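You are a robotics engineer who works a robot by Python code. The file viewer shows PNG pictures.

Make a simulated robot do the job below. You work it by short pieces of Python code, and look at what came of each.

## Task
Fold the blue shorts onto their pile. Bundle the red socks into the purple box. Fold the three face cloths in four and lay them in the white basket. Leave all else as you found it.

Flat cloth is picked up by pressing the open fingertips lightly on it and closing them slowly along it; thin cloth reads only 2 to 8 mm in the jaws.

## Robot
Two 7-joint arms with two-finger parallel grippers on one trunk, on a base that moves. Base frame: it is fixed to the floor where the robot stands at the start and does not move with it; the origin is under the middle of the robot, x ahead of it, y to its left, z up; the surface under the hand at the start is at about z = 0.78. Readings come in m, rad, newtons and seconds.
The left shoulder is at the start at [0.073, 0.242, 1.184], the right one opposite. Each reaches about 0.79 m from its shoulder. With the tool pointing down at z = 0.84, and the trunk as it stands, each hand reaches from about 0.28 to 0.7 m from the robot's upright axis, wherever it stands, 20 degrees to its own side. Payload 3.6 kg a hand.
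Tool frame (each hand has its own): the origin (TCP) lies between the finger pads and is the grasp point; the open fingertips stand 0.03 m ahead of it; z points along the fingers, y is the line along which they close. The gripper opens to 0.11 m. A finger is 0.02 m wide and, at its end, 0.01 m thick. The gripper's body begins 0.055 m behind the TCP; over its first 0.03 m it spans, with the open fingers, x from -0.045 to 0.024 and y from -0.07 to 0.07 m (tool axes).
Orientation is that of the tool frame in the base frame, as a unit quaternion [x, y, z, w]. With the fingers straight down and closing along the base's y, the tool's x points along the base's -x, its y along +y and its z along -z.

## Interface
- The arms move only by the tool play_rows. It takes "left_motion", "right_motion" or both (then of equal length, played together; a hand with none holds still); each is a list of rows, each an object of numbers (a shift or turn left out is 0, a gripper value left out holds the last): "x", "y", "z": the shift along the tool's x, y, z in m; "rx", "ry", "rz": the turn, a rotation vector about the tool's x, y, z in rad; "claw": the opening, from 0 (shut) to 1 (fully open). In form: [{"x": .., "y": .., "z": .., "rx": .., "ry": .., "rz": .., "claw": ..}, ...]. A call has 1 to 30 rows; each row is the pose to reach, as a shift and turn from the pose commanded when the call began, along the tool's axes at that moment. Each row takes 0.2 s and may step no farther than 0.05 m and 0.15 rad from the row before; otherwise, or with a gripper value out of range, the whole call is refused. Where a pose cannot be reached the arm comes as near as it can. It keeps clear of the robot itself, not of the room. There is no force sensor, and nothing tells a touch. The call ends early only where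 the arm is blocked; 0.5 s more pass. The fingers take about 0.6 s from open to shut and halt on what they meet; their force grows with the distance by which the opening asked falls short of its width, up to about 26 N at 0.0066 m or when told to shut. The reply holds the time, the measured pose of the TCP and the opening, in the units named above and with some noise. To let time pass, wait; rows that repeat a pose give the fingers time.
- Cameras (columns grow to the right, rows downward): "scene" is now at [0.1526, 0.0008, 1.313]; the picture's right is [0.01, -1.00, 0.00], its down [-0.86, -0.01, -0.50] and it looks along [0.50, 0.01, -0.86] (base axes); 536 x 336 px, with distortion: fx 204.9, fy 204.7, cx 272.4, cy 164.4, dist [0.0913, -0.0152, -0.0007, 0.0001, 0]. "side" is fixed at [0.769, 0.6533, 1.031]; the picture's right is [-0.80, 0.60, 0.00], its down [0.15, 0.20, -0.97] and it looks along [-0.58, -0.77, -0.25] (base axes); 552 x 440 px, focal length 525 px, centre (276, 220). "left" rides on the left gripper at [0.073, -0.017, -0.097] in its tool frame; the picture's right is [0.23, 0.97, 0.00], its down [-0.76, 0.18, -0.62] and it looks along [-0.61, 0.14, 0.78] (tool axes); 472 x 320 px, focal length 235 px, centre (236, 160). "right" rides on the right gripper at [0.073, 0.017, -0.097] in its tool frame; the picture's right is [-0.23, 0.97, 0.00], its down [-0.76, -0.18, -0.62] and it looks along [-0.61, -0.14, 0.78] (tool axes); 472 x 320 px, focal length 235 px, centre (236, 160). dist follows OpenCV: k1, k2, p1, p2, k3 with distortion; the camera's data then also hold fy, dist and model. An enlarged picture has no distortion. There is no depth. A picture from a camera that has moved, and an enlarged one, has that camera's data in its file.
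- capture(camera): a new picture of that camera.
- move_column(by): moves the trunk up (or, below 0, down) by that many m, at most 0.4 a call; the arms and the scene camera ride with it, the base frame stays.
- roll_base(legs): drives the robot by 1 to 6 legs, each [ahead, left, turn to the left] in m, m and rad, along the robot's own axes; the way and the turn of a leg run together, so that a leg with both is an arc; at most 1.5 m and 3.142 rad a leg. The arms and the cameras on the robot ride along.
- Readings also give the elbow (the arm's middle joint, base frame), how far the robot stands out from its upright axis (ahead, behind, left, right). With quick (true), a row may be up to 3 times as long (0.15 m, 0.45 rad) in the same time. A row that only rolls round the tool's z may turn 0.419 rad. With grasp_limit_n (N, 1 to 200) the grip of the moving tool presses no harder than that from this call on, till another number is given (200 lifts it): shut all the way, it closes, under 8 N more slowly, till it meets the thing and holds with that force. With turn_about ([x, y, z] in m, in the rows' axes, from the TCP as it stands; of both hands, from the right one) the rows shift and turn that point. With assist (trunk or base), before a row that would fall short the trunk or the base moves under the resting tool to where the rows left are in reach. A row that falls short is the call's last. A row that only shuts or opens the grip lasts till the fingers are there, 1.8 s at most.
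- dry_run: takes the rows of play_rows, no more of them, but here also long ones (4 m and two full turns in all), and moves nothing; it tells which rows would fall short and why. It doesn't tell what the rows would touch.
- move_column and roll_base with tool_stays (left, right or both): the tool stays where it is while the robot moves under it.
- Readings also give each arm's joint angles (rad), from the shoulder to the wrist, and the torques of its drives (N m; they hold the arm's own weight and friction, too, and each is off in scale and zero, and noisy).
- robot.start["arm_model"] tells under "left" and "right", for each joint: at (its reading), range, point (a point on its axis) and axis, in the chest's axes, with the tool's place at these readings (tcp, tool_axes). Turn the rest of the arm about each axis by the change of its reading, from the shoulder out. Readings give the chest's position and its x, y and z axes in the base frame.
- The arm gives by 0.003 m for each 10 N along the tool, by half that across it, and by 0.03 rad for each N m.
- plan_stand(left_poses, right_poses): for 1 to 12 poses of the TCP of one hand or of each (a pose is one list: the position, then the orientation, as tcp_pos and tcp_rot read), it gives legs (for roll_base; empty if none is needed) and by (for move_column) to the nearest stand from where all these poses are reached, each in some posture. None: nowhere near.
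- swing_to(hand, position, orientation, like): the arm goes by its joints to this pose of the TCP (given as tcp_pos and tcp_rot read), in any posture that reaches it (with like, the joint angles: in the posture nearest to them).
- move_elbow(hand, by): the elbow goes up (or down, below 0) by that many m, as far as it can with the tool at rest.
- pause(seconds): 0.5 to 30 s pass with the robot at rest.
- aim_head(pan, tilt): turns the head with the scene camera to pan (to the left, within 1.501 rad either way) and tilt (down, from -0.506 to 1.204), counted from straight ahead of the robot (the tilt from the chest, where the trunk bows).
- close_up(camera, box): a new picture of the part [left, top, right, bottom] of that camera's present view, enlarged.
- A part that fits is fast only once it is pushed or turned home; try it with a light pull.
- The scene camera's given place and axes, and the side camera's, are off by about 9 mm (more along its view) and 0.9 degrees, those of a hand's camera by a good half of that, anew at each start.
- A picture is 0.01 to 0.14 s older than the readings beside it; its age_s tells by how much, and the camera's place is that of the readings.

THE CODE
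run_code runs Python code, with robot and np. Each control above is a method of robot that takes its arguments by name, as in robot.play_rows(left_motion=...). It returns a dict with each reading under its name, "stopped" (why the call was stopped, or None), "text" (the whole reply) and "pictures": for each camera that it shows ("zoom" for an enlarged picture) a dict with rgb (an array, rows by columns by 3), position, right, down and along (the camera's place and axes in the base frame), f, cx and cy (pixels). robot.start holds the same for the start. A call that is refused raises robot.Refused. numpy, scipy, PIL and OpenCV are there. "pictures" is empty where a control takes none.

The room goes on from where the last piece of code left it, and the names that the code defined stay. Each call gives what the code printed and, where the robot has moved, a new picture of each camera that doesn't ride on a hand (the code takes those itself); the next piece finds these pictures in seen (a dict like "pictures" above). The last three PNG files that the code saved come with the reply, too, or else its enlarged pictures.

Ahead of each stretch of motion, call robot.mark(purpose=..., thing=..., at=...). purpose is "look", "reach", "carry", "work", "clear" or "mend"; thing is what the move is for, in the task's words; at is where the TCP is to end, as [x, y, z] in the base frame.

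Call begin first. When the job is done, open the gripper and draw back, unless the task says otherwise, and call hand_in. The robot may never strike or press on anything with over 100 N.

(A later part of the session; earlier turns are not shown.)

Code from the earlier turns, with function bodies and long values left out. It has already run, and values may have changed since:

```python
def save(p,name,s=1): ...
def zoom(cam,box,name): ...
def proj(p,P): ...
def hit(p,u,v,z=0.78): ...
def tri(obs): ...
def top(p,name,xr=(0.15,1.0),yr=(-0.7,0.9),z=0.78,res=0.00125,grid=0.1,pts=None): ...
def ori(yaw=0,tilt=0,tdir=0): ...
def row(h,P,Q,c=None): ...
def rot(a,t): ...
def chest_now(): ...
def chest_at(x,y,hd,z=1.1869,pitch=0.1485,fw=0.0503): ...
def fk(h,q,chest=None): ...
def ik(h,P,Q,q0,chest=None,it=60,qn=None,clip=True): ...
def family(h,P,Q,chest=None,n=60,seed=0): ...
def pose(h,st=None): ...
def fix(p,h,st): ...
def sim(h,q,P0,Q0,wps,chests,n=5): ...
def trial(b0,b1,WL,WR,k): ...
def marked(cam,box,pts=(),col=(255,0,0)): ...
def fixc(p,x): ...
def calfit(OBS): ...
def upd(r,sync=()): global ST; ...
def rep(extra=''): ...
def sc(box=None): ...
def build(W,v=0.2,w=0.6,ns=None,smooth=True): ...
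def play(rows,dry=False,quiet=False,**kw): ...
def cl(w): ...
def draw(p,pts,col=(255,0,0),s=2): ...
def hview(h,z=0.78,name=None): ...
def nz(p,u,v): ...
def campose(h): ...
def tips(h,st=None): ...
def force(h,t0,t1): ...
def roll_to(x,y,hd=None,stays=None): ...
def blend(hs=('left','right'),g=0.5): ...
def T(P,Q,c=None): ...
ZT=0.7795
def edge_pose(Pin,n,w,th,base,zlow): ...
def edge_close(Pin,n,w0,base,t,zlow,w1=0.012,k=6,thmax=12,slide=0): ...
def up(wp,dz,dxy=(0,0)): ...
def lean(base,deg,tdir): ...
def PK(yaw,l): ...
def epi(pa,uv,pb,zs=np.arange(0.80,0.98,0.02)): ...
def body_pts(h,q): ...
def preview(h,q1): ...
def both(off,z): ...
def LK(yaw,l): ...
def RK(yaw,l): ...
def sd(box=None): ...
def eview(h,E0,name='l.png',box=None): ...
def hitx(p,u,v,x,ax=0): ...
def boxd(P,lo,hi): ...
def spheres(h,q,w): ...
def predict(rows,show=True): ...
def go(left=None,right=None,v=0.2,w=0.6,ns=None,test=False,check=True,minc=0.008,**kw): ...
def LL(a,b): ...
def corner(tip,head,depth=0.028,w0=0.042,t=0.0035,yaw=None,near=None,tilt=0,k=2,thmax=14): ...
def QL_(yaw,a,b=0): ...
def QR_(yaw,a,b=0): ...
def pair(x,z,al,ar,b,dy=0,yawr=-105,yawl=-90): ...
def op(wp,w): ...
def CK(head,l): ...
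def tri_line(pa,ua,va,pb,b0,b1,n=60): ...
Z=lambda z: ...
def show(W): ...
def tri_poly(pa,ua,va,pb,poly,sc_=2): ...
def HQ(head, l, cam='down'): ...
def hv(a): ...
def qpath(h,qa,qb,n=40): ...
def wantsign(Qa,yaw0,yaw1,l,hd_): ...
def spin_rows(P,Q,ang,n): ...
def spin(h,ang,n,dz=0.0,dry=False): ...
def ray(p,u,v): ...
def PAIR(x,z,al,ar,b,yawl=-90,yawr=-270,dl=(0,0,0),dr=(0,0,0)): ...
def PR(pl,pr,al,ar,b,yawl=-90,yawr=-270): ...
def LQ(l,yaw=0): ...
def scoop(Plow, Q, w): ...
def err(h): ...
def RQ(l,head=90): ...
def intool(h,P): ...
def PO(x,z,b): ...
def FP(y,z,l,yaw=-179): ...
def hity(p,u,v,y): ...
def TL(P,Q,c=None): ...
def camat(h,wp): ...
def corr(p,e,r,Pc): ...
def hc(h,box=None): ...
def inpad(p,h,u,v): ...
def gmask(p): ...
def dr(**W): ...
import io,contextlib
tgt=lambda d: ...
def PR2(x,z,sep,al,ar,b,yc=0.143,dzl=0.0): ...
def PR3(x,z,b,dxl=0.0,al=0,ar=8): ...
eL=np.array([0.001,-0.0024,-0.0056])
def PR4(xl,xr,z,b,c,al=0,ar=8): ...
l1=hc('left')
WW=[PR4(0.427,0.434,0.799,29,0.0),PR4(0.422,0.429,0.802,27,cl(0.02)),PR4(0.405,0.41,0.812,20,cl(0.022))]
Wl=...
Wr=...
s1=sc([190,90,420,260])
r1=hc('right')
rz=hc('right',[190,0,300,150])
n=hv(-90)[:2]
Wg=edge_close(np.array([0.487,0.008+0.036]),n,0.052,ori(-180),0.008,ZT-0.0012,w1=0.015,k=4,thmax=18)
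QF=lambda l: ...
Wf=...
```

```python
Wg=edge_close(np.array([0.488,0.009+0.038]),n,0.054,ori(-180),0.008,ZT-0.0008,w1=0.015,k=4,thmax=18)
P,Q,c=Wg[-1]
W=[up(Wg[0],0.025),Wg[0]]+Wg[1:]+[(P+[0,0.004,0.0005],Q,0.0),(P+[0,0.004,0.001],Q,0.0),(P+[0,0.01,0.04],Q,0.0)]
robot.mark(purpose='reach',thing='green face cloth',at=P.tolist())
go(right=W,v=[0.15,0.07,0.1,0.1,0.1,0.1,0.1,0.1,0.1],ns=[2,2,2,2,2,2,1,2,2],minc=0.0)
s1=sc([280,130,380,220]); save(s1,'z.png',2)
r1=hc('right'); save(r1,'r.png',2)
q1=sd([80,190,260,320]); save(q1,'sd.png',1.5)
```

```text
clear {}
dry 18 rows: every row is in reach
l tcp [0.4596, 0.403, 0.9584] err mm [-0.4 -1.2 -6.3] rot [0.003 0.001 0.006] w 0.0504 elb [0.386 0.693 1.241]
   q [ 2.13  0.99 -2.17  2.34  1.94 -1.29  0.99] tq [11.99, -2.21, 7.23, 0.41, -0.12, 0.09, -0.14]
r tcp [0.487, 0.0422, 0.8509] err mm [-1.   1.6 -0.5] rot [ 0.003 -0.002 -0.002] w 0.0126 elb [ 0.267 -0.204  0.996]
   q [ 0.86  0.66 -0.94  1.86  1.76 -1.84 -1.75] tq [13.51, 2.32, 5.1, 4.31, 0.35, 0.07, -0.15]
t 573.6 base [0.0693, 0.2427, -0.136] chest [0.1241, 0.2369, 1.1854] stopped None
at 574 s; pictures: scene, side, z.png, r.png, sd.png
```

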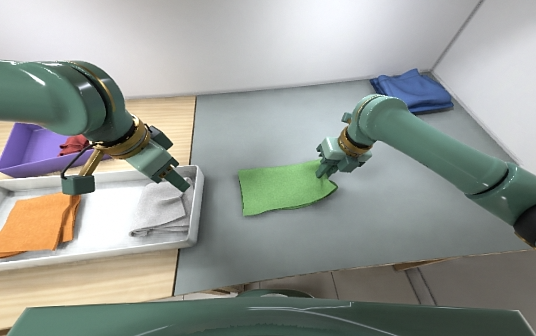

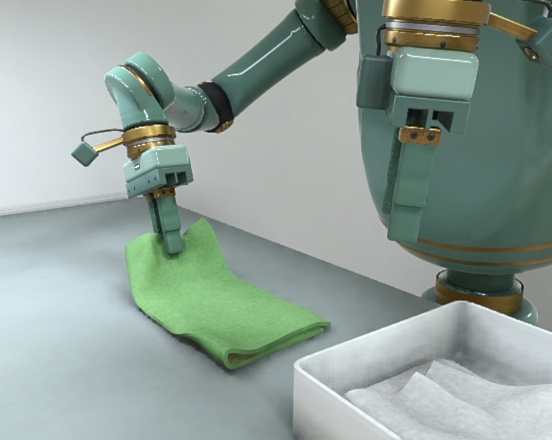

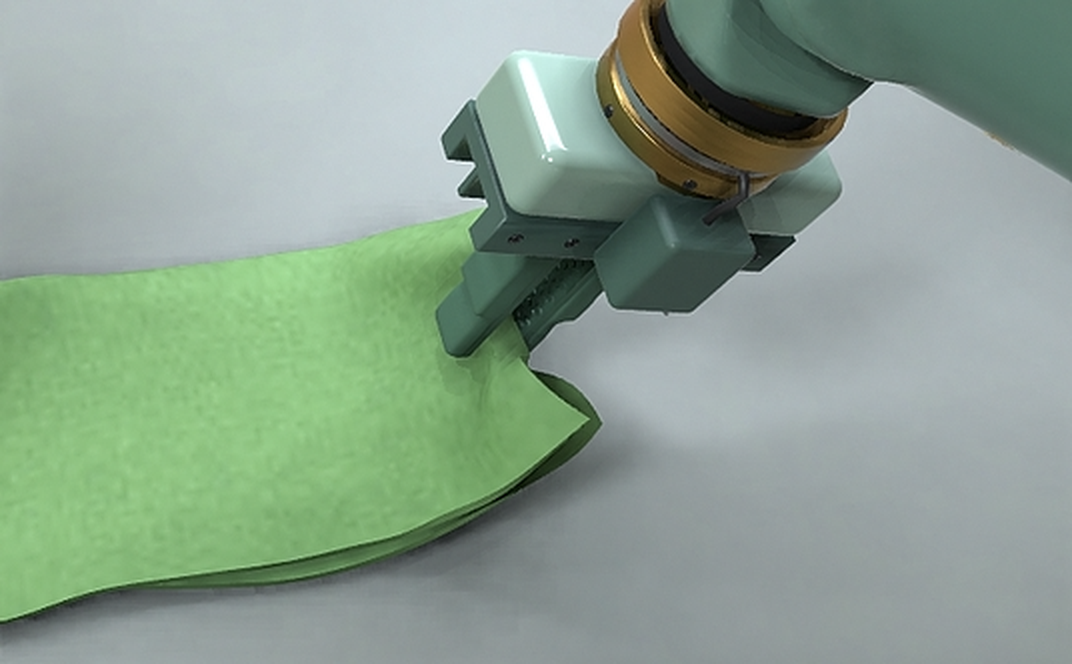

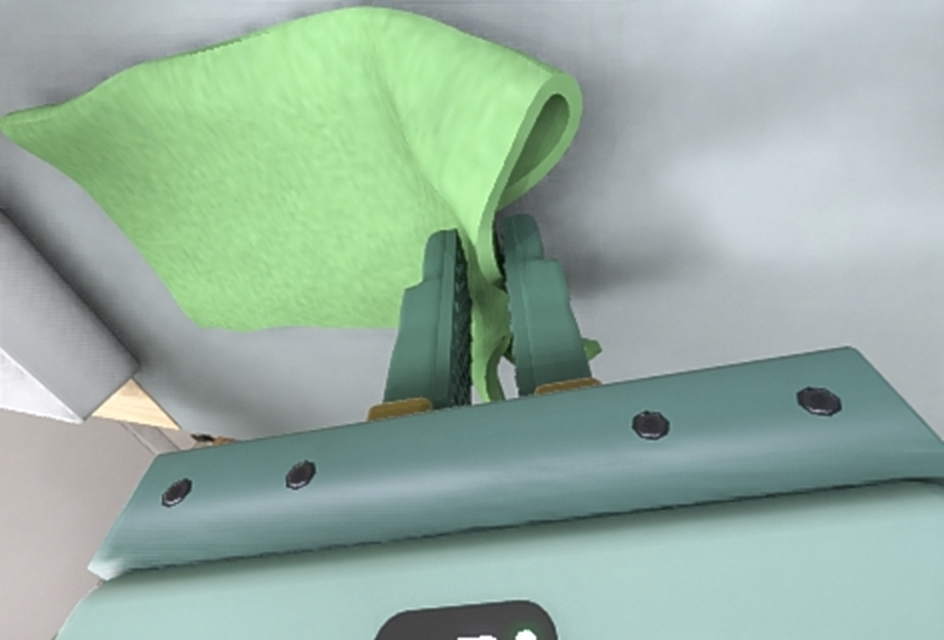

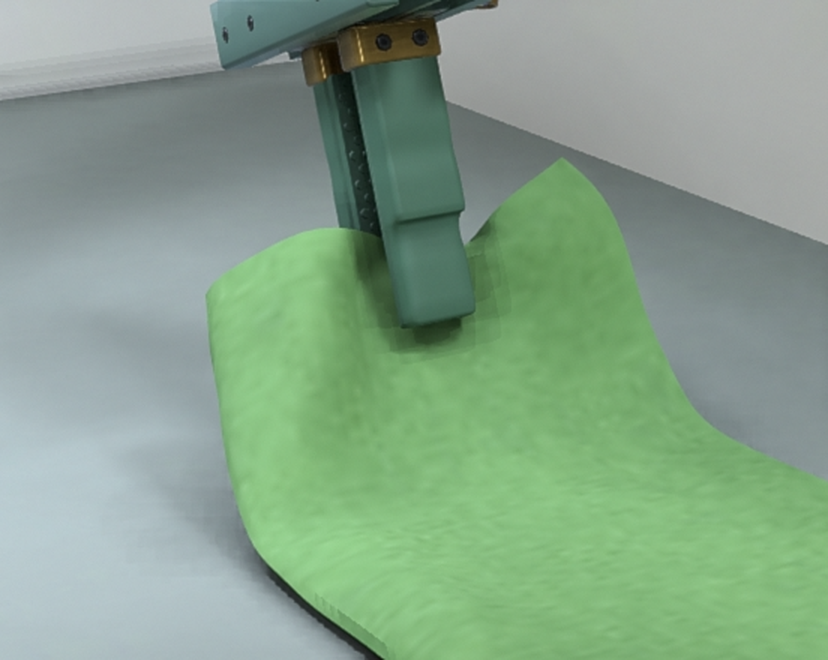

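```python
QF=lambda l:lean(ori(-180),l,90)
Wf=[T([0.488,0.085,0.864],QF(12)),T([0.488,0.14,0.882],QF(4)),T([0.487,0.19,0.868],QF(-6)),T([0.487,0.224,0.838],QF(-15)),T([0.487,0.238,0.815],QF(-22))]
Wl=[T([0.46,0.44,0.94],lean(ori(-33),9,-90)),T([0.46,0.48,0.945],lean(ori(-20),10,-90)),T([0.462,0.50,0.945],lean(ori(-10),12,-90)),T([0.464,0.51,0.945],lean(ori(-4),13,-90)),T([0.465,0.51,0.945],lean(ori(0),14,-90))]
robot.mark(purpose='work',thing='green face cloth',at=[0.487,0.25,0.84])
go(left=Wl,right=Wf,v=[0.11,0.12,0.12,0.11,0.08],w=0.45,minc=0.01)
s1=sc([215,130,335,230]); save(s1,'z.png',2)
r1=hc('right'); save(r1,'r.png',2)
l1=hc('left'); save(l1,'l.png',2)
```

```text
clear {}
dry 14 rows: every row is in reach
l tcp [0.4657, 0.516, 0.9702] err mm [ 0.7 -1.3 -3.9] rot [0.006 0.002 0.002] w 0.0504 elb [0.269 0.773 1.189]
   q [ 2.2   1.49 -2.16  2.29  2.11 -1.51  1.34] tq [8.74, -4.43, 7.42, 0.49, 0.01, 0.14, -0.18]
r tcp [0.4866, 0.2494, 0.8425] err mm [-0.4  0.2 -0.3] rot [ 0.004 -0.    -0.   ] w 0.0122 elb [0.394 0.05  1.06 ]
   q [ 1.3  -0.21 -1.63  1.23  1.94 -2.33 -0.95] tq [14.65, -3.15, 5.53, 2.4, -0.09, -0.26, -0.08]
t 577.0 base [0.0693, 0.2426, -0.136] chest [0.1244, 0.2369, 1.1846] stopped None
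at 577 s; pictures: scene, side, z.png, r.png, l.png
```

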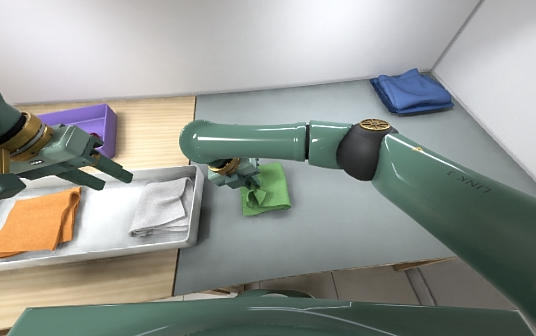

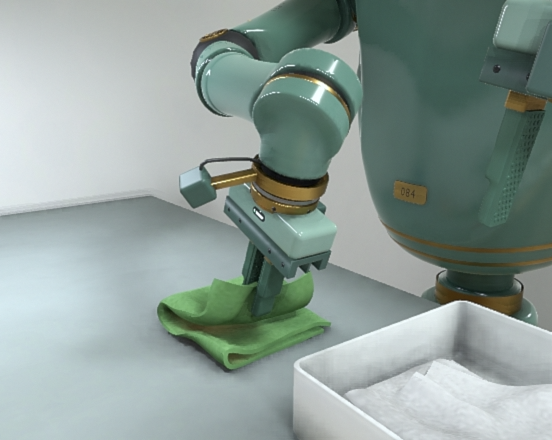

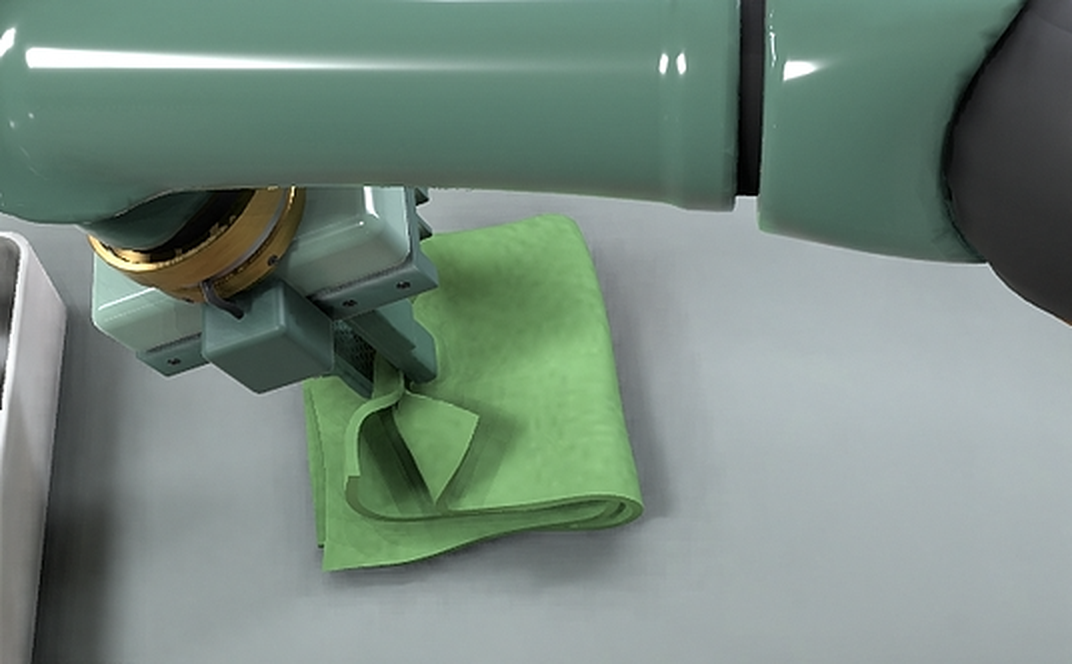

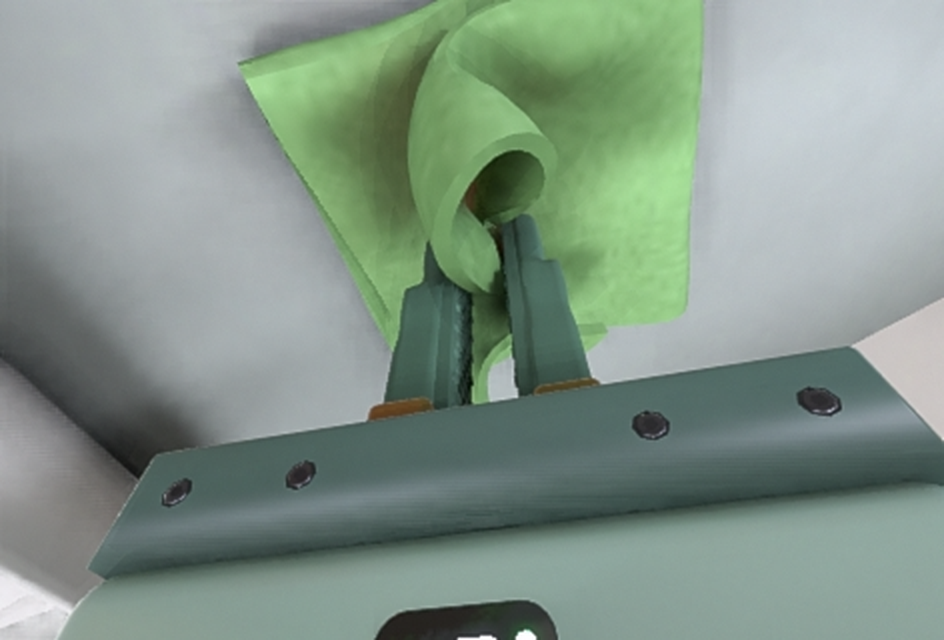

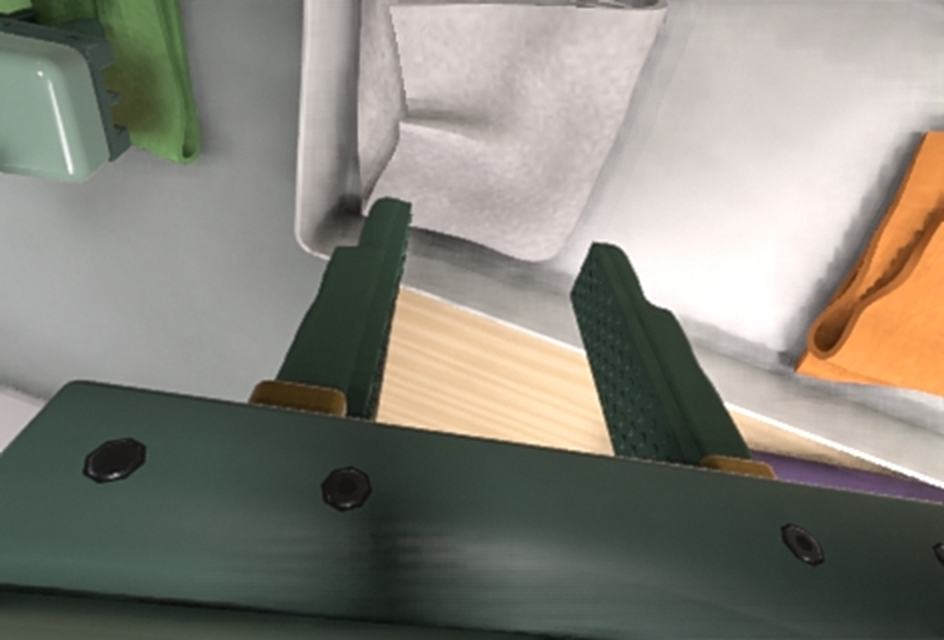

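```python
print('fold',np.round(hit(s1,642/2,510/2,0.792),4),np.round(hit(s1,585/2,232/2,0.795),4),'hem',np.round(hit(s1,323/2,571/2,0.787),4),np.round(hit(r1,240/2,66/2,0.79),4))
print('r fold',[np.round(hit(r1,u/2,v/2,0.795),4) for u,v in [(704,5),(695,150),(688,305)]])
for l in (30,35,40,45):
    f=io.StringIO()
    with contextlib.redirect_stdout(f): ok=go(right=[T([0.487,0.243,0.812],QF(-l)),T([0.487,0.24,0.815],QF(-l),cl(0.04)),T([0.487,0.285,0.815],QF(-l*0.6),cl(0.04)),T([0.487,0.315,0.82],QF(-8),cl(0.04))],test=True,v=0.1)
    print(l,f.getvalue())
```

```text
fold [0.419 0.147 0.792] [0.553 0.149 0.795] hem [0.413 0.277 0.787] [0.553 0.284 0.79 ]
r fold [array([0.53 , 0.137, 0.795]), array([0.48 , 0.137, 0.795]), array([0.4  , 0.135, 0.795])]
30 pred r [ 1.236 -0.29  -1.484  1.159  1.749 -2.128 -1.122] elb [0.382 0.076 1.049] err 0.000 marg 0.06
clear {'basketR': (0.029, 'r', 'finger', 6)}
dry 7 rows: every row is in reach

35 pred r [ 1.237 -0.29  -1.485  1.159  1.75  -2.127 -1.122] elb [0.383 0.076 1.049] err 0.008 marg 0.00
clear {'basketR': (0.025, 'r', 'body', 4), 'hands': (0.042, 5)}
dry 8 rows: every row is in reach

40 pred r [ 1.158 -0.3   -1.386  1.159  1.688 -2.233 -1.106] elb [0.372 0.08  1.032] err 0.053 marg 0.00
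clear {'basketF': (0.045, 'r', 'body', 5), 'basketR': (0.022, 'r', 'body', 6), 'table': (0.038, 'r', 'body', 2), 'hands': (0.037, 6)}
dry 10 rows: right hand would fall short: row 3, 4, 5, 6 (row 3: joint 2 at its end (1 is at the shoulder); short by 0.005 m and 0.087 rad; another posture of the arm reaches the last pose; with assist the robot looks for a place from which the rows are in reach)

45 pred r [ 1.11  -0.31  -1.324  1.159  1.648 -2.298 -1.098] elb [0.365 0.083 1.022] err 0.097 marg 0.00
clear {'basketF': (0.04, 'r', 'body', 7), 'basketR': (0.025, 'r', 'body', 7), 'table': (0.017, 'r', 'body', 3), 'hands': (0.035, 8)}
dry 11 rows: right hand would fall short: row 3, 4, 5, 6, 7, 8 (row 3: joint 2, 6 at its end (1 is at the shoulder); short by 0.005 m and 0.052 rad; another posture of the arm reaches the last pose; with assist the robot looks for a place from which the rows are in reach)
at 577 s; pictures: scene, side
```

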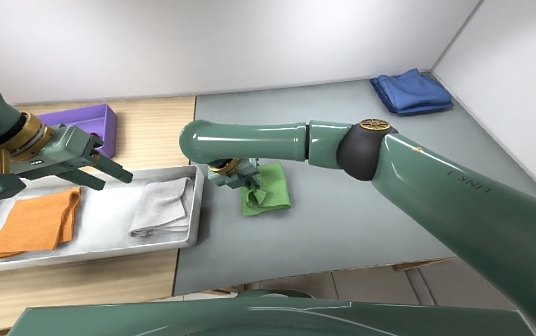

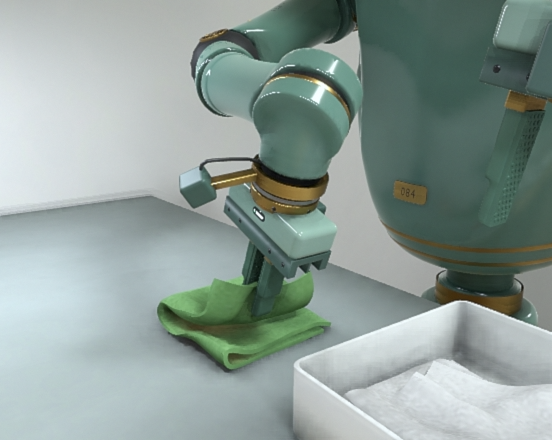

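```python
Q=QF(-30); yv=Q.apply([0,1,0]); yv*=np.sign(yv[2])
tp=np.array([0.487,0.240,0.808])
go(right=[T(tp,Q,0.0),T(tp+yv*0.012,Q,cl(0.044))],v=0.05,w=0.35,ns=[2,3],minc=0.01)
s1=sc([215,130,335,230]); save(s1,'z.png',2)
r1=hc('right'); save(r1,'r.png',2)
q1=sd([140,230,350,390]); save(q1,'sd.png',1.6)
```

```text
clear {'basketR': (0.041, 'r', 'body', 1)}
dry 5 rows: every row is in reach
l tcp [0.466, 0.5156, 0.9706] err mm [ 1.  -1.7 -3.5] rot [0.006 0.    0.002] w 0.0504 elb [0.271 0.771 1.189]
   q [ 2.2   1.49 -2.16  2.28  2.11 -1.51  1.34] tq [8.58, -4.31, 7.2, 0.26, 0.03, 0.13, -0.12]
r tcp [0.4855, 0.2441, 0.8391] err mm [-1.5 -0.5 -0.9] rot [ 0.002 -0.001 -0.002] w 0.0441 elb [0.391 0.075 1.069]
   q [ 1.33 -0.29 -1.72  1.11  2.05 -2.42 -0.89] tq [13.7, -3.98, 5.45, 1.33, -0.15, -0.38, -0.22]
t 578.5 base [0.0693, 0.2426, -0.136] chest [0.1243, 0.2369, 1.1846] stopped None
at 579 s; pictures: scene, side, z.png, r.png, sd.png
```

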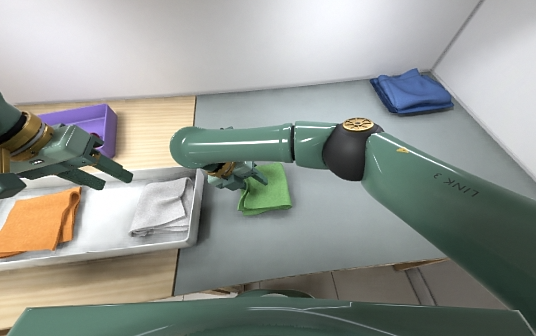

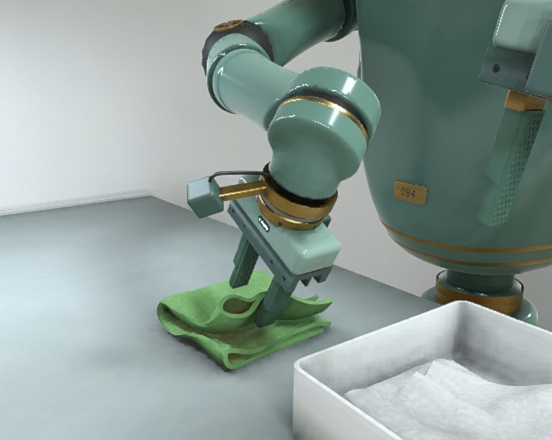

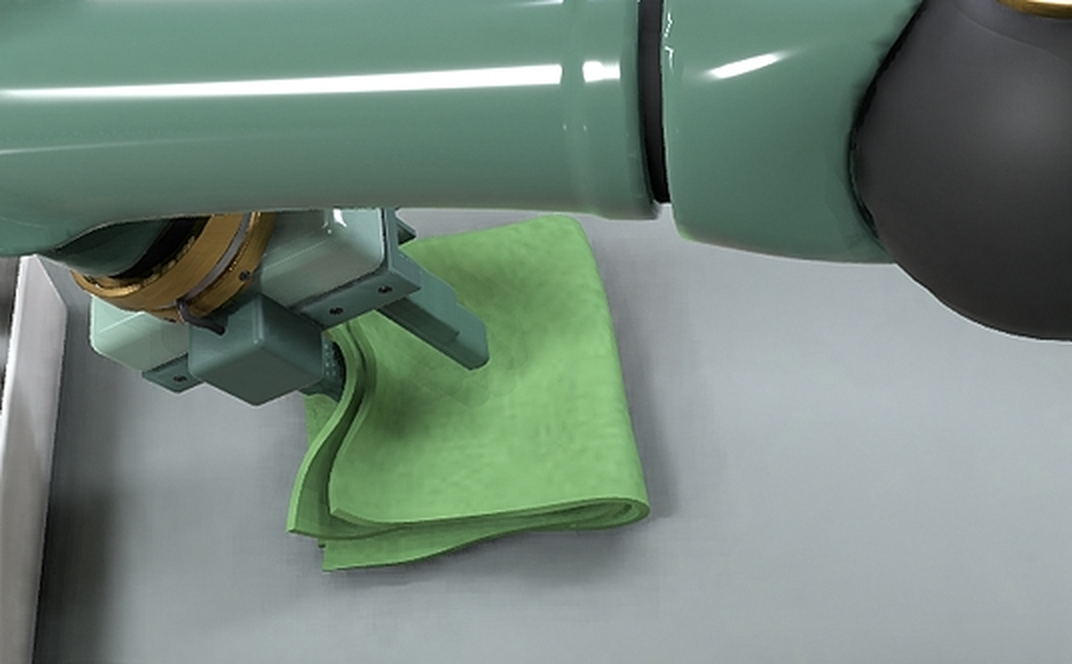

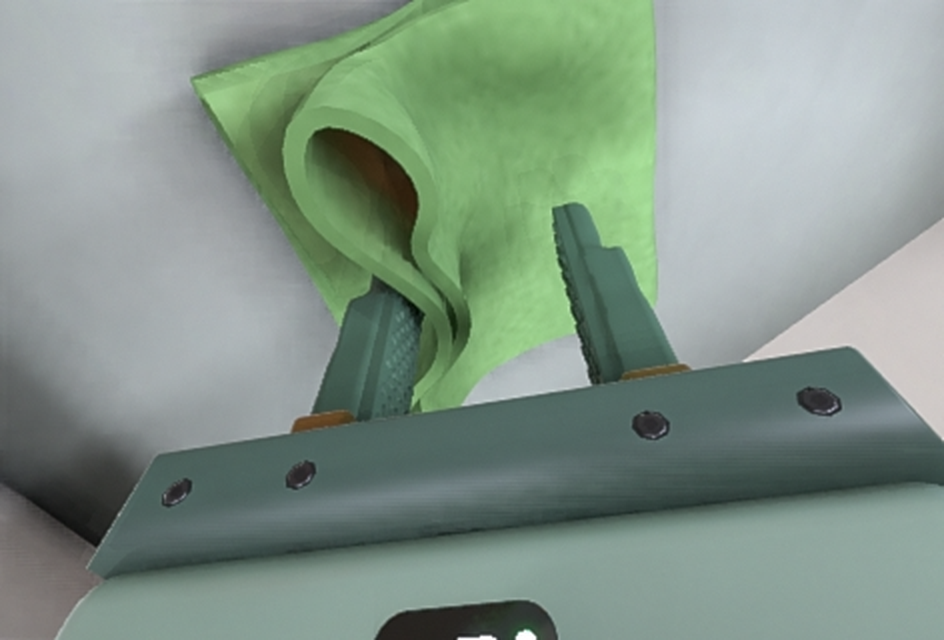

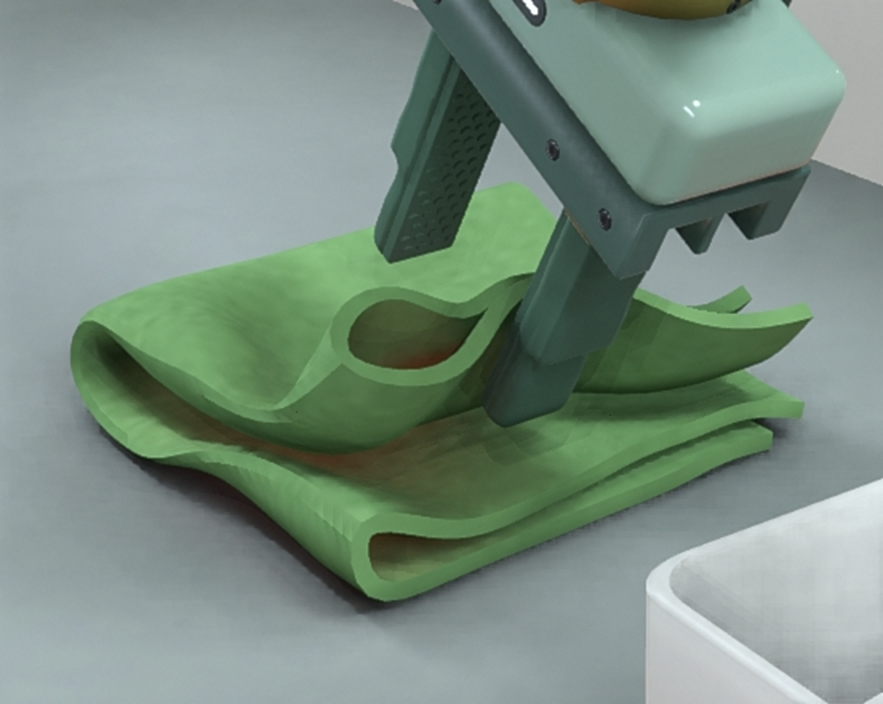

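```python
robot.mark(purpose='clear',thing='green face cloth',at=[0.49,0.0,0.96])
go(right=[T([0.487,0.262,0.817],QF(-27),cl(0.044)),T([0.487,0.288,0.822],QF(-20),cl(0.044)),T([0.487,0.292,0.85],QF(-14),cl(0.044)),T([0.49,0.24,0.89],QF(-3),cl(0.044))],v=[0.08,0.09,0.13,0.18],w=0.5,minc=0.01)
Wr=[T([0.495,0.12,0.91],QF(8),cl(0.05)),T([0.50,0.02,0.91],QF(18),cl(0.05))]
Wl=[T([0.472,0.42,0.925],LQ(15,0),cl(0.054)),T([0.482,0.305,0.875],LQ(16,0),cl(0.054))]
robot.mark(purpose='reach',thing='green face cloth',at=[0.485,0.28,0.82])
go(left=Wl,right=Wr,v=0.2,minc=0.01)
s1=sc([215,130,335,230]); save(s1,'z.png',2)
l1=hc('left'); save(l1,'l.png',2)
q1=sd([140,230,350,390]); save(q1,'sd.png',1.6)
```

```text
clear {'basketR': (0.029, 'r', 'body', 1), 'hands': (0.041, 3)}
dry 8 rows: every row is in reach
l tcp [0.4659, 0.5159, 0.9703] err mm [ 0.9 -1.4 -3.8] rot [0.004 0.002 0.002] w 0.0504 elb [0.268 0.769 1.19 ]
   q [ 2.19  1.48 -2.16  2.28  2.11 -1.5   1.33] tq [9.3, -3.94, 8.08, 0.93, 0.12, 0.1, -0.1]
r tcp [0.4864, 0.2425, 0.9163] err mm [-3.6  0.9 -3.7] rot [ 0.004 -0.008  0.   ] w 0.0441 elb [ 0.403 -0.026  1.073]
   q [ 1.34  0.02 -1.4   1.6   1.96 -2.23 -0.98] tq [15.23, -2.47, 6.25, 2.2, 0.1, -0.15, -0.2]
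t 580.6 base [0.0693, 0.2426, -0.136] chest [0.1237, 0.2362, 1.1849] stopped None 
clear {}
dry 8 rows: every row is in reach
l tcp [0.482, 0.3113, 0.9003] err mm [ 0.  -2.  -3.5] rot [0.006 0.001 0.004] w 0.0546 elb [0.449 0.626 1.198]
   q [ 1.85  0.73 -2.07  2.14  1.71 -1.05  1.84] tq [14.65, 0.1, 7.73, 0.8, -0.16, 0.31, -0.24]
r tcp [0.5003, 0.0109, 0.9349] err mm [ 0.3  0.2 -3.6] rot [ 0.007 -0.004 -0.001] w 0.0503 elb [ 0.28  -0.225  1.041]
   q [ 1.02  0.74 -0.87  1.9   2.04 -2.03 -1.64] tq [14.18, 3.02, 6.2, 2.9, 0.36, 0.1, -0.13]
t 582.8 base [0.0693, 0.2426, -0.136] chest [0.1242, 0.2345, 1.1838] stopped None
at 583 s; pictures: scene, side, z.png, l.png, sd.png
```

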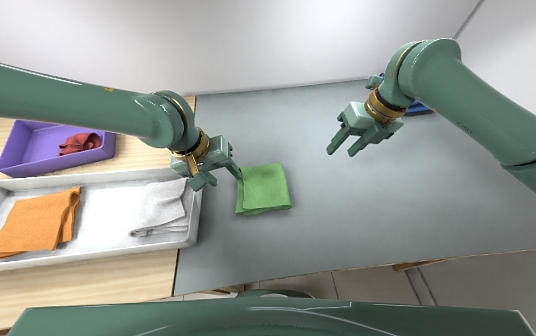

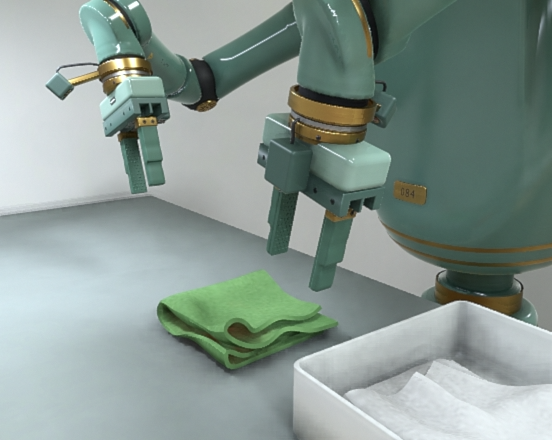

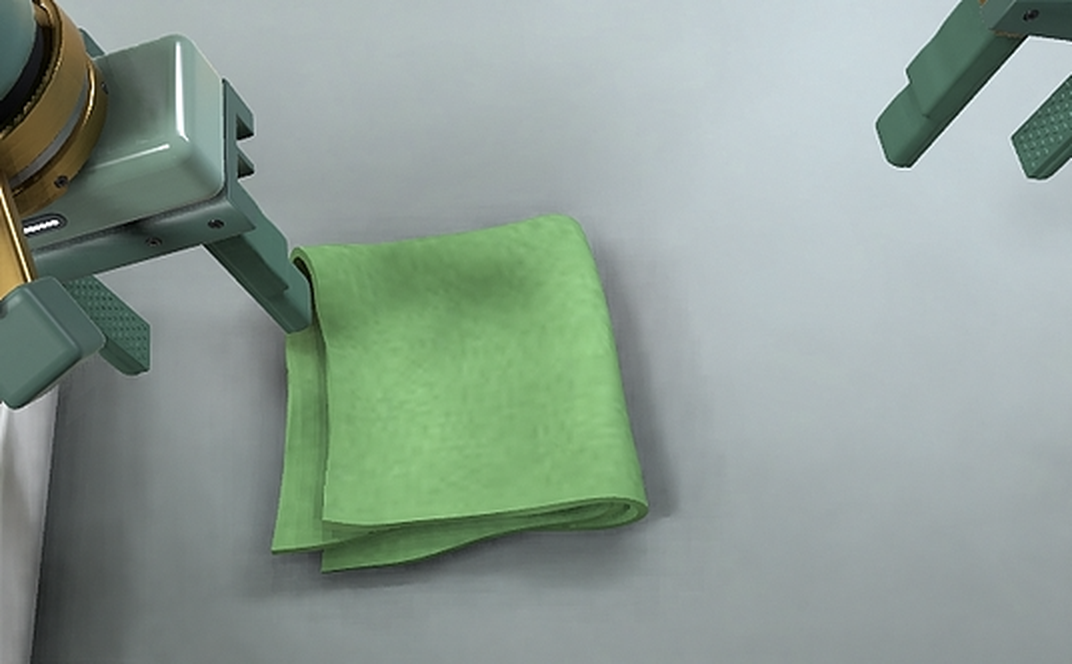

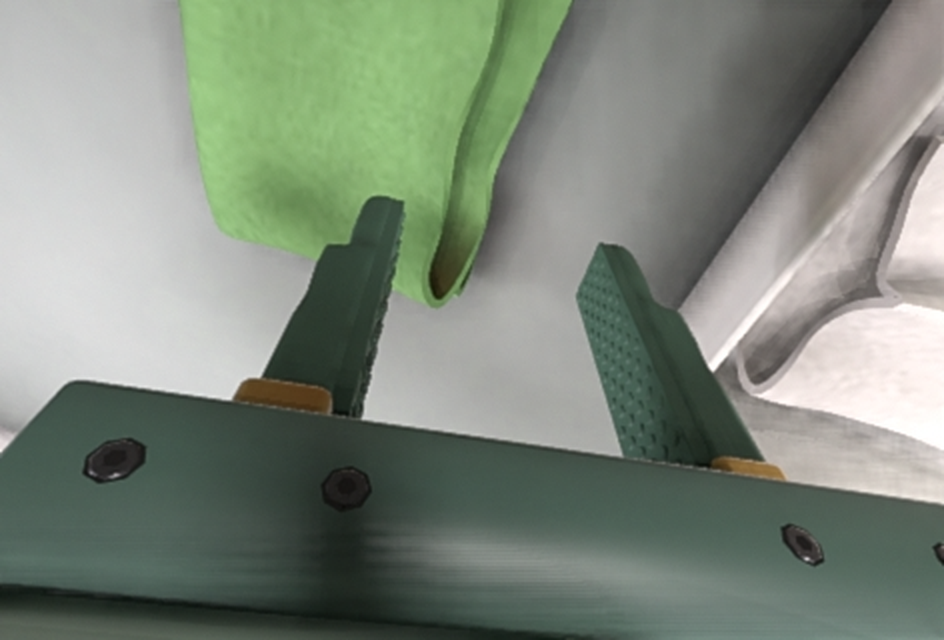

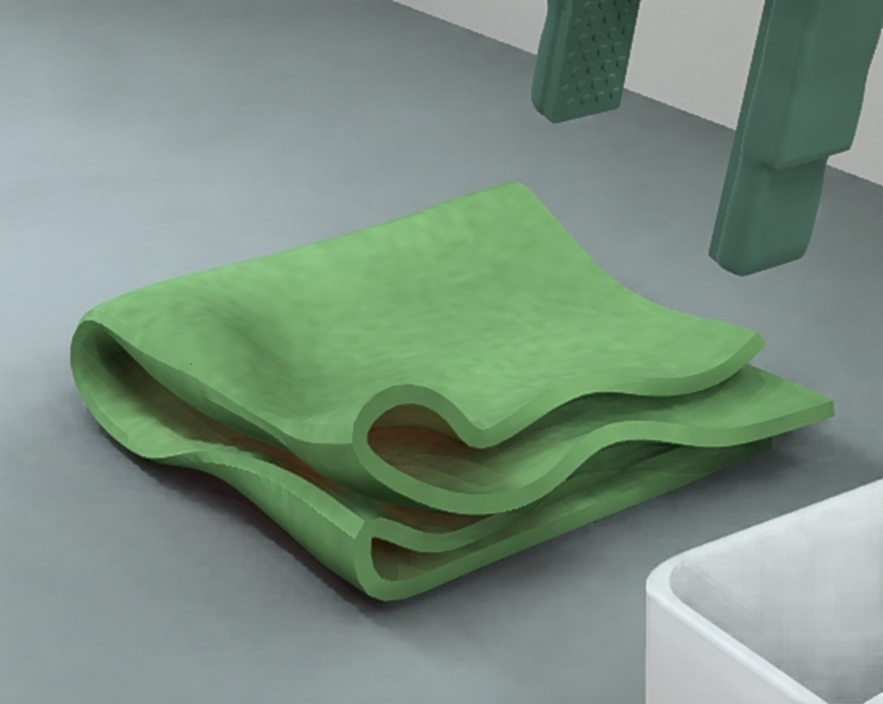

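```python
print([np.round(hit(l1,u/2,v/2,z),4) for u,v,z in [(570,2,0.795),(500,160,0.795),(497,2,0.802),(455,160,0.802),(180,2,0.797),(205,190,0.797)]])
n=hv(90)[:2]; eL=np.array([0.0005,-0.002,-0.004])
Wg=edge_close(np.array([0.484,0.237]),n,0.068,ori(0),0.017,ZT-0.0005,w1=0.024,k=4,thmax=30)
show(Wg)
Wg=[(P-eL,Q,c) for P,Q,c in Wg]
go(left=[up(Wg[0],0.03),up(Wg[0],0.001)],v=[0.15,0.08],minc=0.0)
q1=sd([140,230,350,390]); save(q1,'sd.png',1.6)
l1=hc('left'); save(l1,'l.png',2)
```

```text
[array([0.423, 0.296, 0.795]), array([0.482, 0.287, 0.795]), array([0.428, 0.272, 0.802]), array([0.486, 0.269, 0.802]), array([0.461, 0.14 , 0.797]), array([0.545, 0.141, 0.797])]
tip [0.484 0.27  0.788] z [-0.   -0.23 -0.97] x [-1.  0.  0.] w 0.068 f+ [0.484 0.303 0.78 ] f- [0.484 0.237 0.796]
tip [0.484 0.264 0.788] z [-0.   -0.27 -0.96] x [-1.  0.  0.] w 0.057 f+ [0.484 0.292 0.781] f- [0.484 0.237 0.796]
tip [0.484 0.259 0.788] z [-0.   -0.33 -0.95] x [-1.  0.  0.] w 0.046 f+ [0.484 0.281 0.781] f- [0.484 0.237 0.796]
tip [0.484 0.253 0.789] z [-0.   -0.41 -0.91] x [-1.  0.  0.] w 0.035 f+ [0.484 0.269 0.781] f- [0.484 0.237 0.796]
tip [0.484 0.247 0.788] z [-0.   -0.5  -0.87] x [-1.  0.  0.] w 0.024 f+ [0.484 0.258 0.782] f- [0.484 0.237 0.794]
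clear {'basketF': (0.041, 'l', 'body', 4), 'basketR': (0.031, 'l', 'body', 4)}
dry 5 rows: every row is in reach
l tcp [0.4864, 0.2766, 0.8187] err mm [ 2.9 -2.4 -3.7] rot [0.007 0.    0.002] w 0.0684 elb [0.472 0.57  1.149]
   q [ 1.66  0.53 -2.1   1.94  1.54 -1.    1.91] tq [14.45, -0.21, 6.24, 0.16, -0.37, 0.01, -0.09]
r tcp [0.5001, 0.0113, 0.9351] err mm [ 0.1  0.6 -3.4] rot [ 0.003 -0.004 -0.001] w 0.0503 elb [ 0.282 -0.225  1.039]
   q [ 1.02  0.74 -0.87  1.9   2.04 -2.03 -1.64] tq [13.75, 2.21, 6.29, 2.88, 0.19, 0.19, -0.2]
t 584.2 base [0.0693, 0.2426, -0.136] chest [0.1238, 0.2356, 1.1846] stopped None
at 584 s; pictures: scene, side, sd.png, l.png
```

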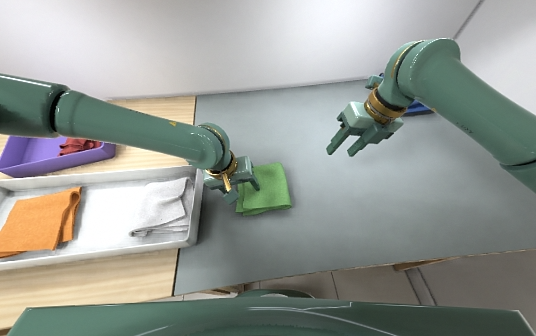

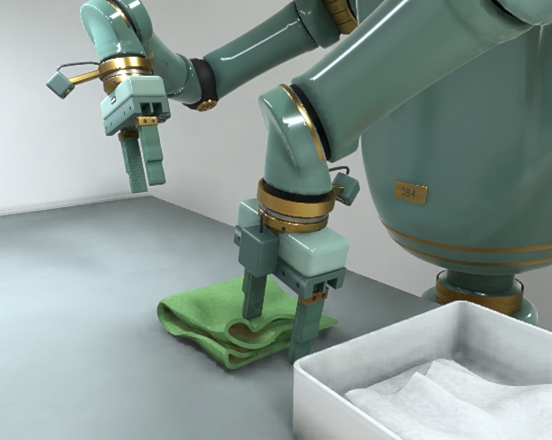

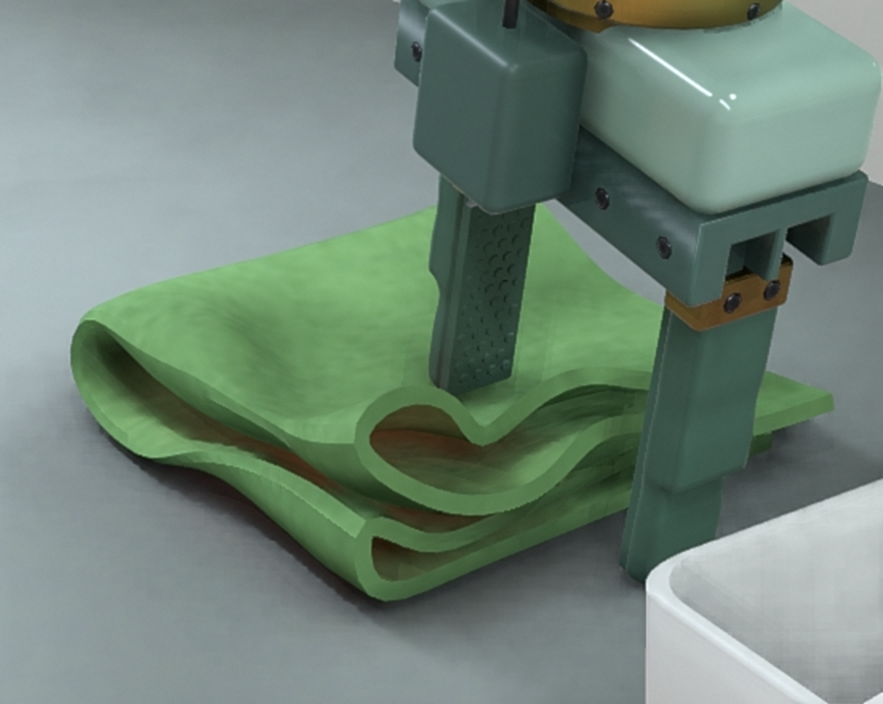

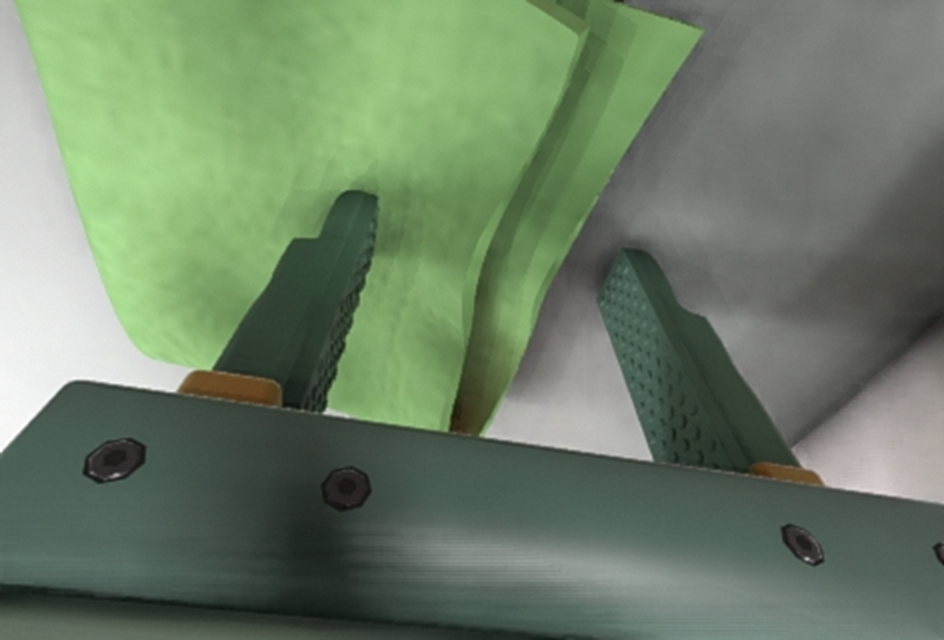

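```python
Wc=[(P+[0,0,-0.0008],Q,c) for P,Q,c in Wg[1:]]
P,Q,c=Wc[-1]
Wc+=[(P+[0,-0.003,0.0005],Q,0.0),(P+[0,-0.003,0.001],Q,0.0),(P+[0,-0.008,0.035],Q,0.0)]
go(left=Wc,v=0.1,ns=[2,2,2,2,1,2,2],minc=0.0)
q1=sd([140,200,350,380]); save(q1,'sd.png',1.6)
l1=hc('left'); save(l1,'l.png',2)
s1=sc([215,140,315,225]); save(s1,'z.png',1.6)
```

```text
clear {'basketF': (0.034, 'l', 'body', 7), 'basketR': (0.023, 'l', 'body', 7), 'table': (0.049, 'l', 'body', 7)}
dry 13 rows: every row is in reach
l tcp [0.4845, 0.2541, 0.8481] err mm [ 1.  -2.3 -4.1] rot [0.01  0.001 0.004] w 0.0101 elb [0.457 0.608 1.137]
   q [ 1.6   0.67 -2.01  2.01  1.44 -0.74  1.76] tq [15.83, 0.03, 8.19, 1.19, 0.0, 0.51, -0.15]
r tcp [0.5008, 0.0111, 0.9349] err mm [ 0.8  0.4 -3.6] rot [ 0.003 -0.004 -0.003] w 0.0503 elb [ 0.282 -0.225  1.039]
   q [ 1.02  0.74 -0.87  1.9   2.04 -2.03 -1.64] tq [14.05, 2.59, 5.78, 3.24, 0.29, 0.17, -0.2]
t 587.3 base [0.0693, 0.2426, -0.136] chest [0.1245, 0.235, 1.1838] stopped None
at 588 s; pictures: scene, side, sd.png, l.png, z.png
```

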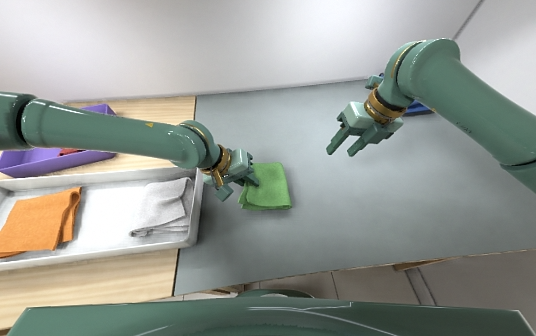

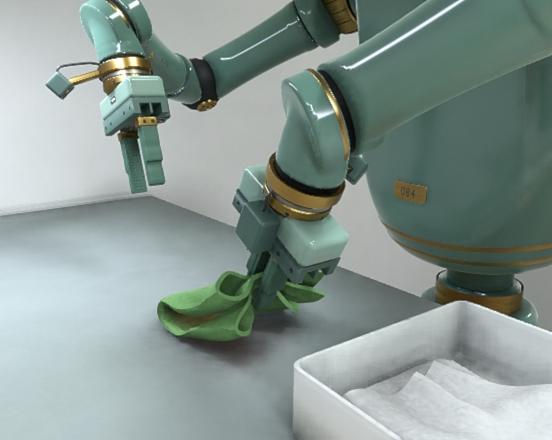

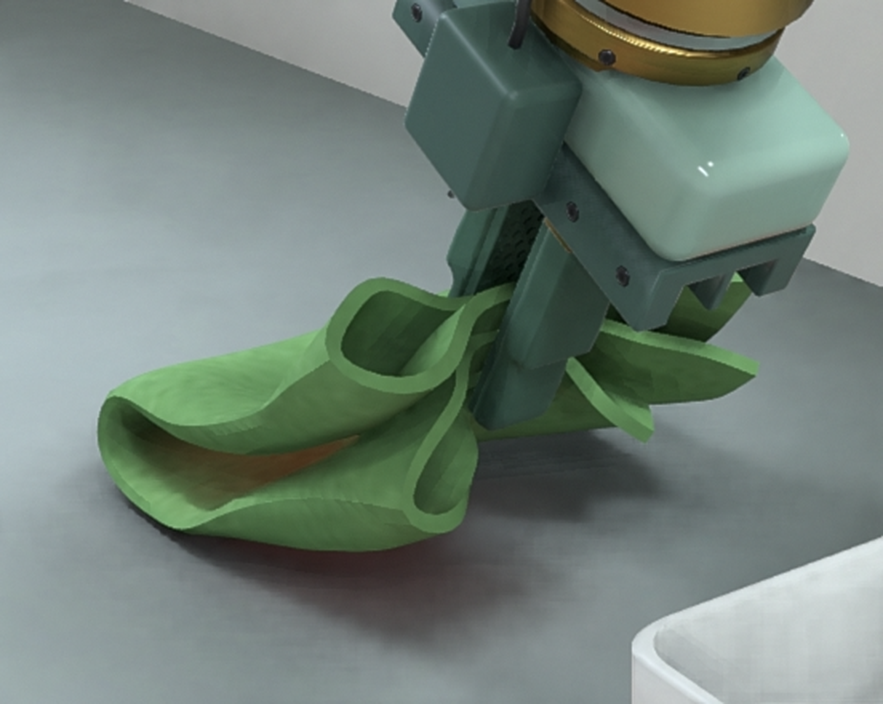

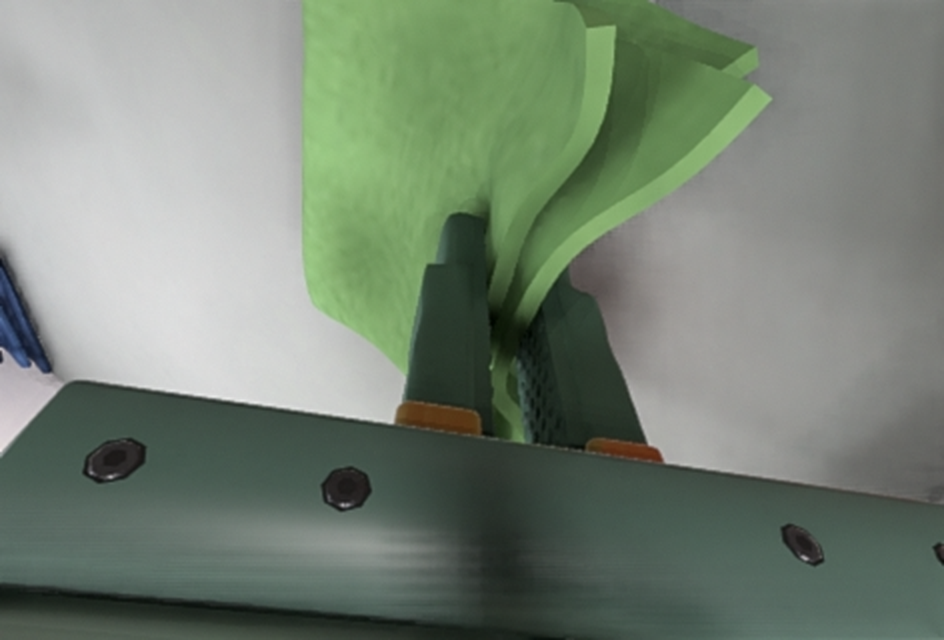

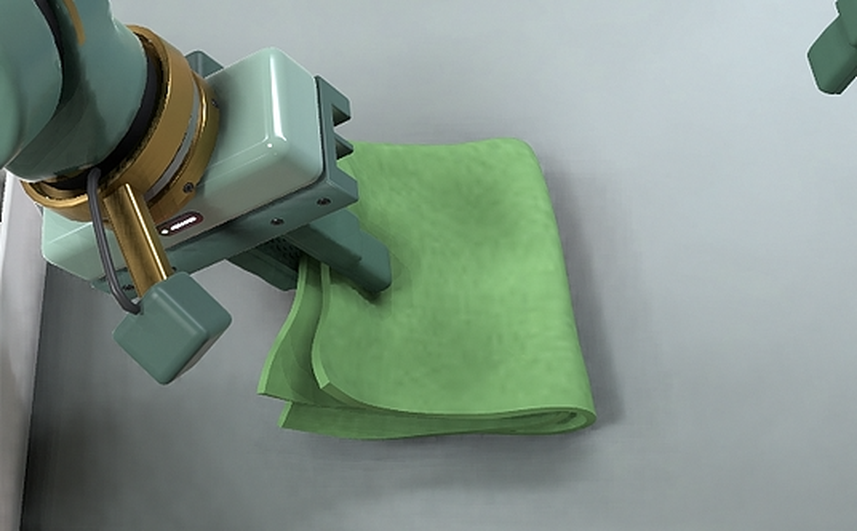

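```python
q1=sd([225,270,335,345]); save(q1,'sd.png',2)
l2=hc('left',[290,0,400,74]); save(l2,'l.png',1.6)
s2=sc([232,192,272,220]); save(s2,'z.png',1.6)
```

```text
at 588 s; pictures: sd.png, l.png, z.png
```

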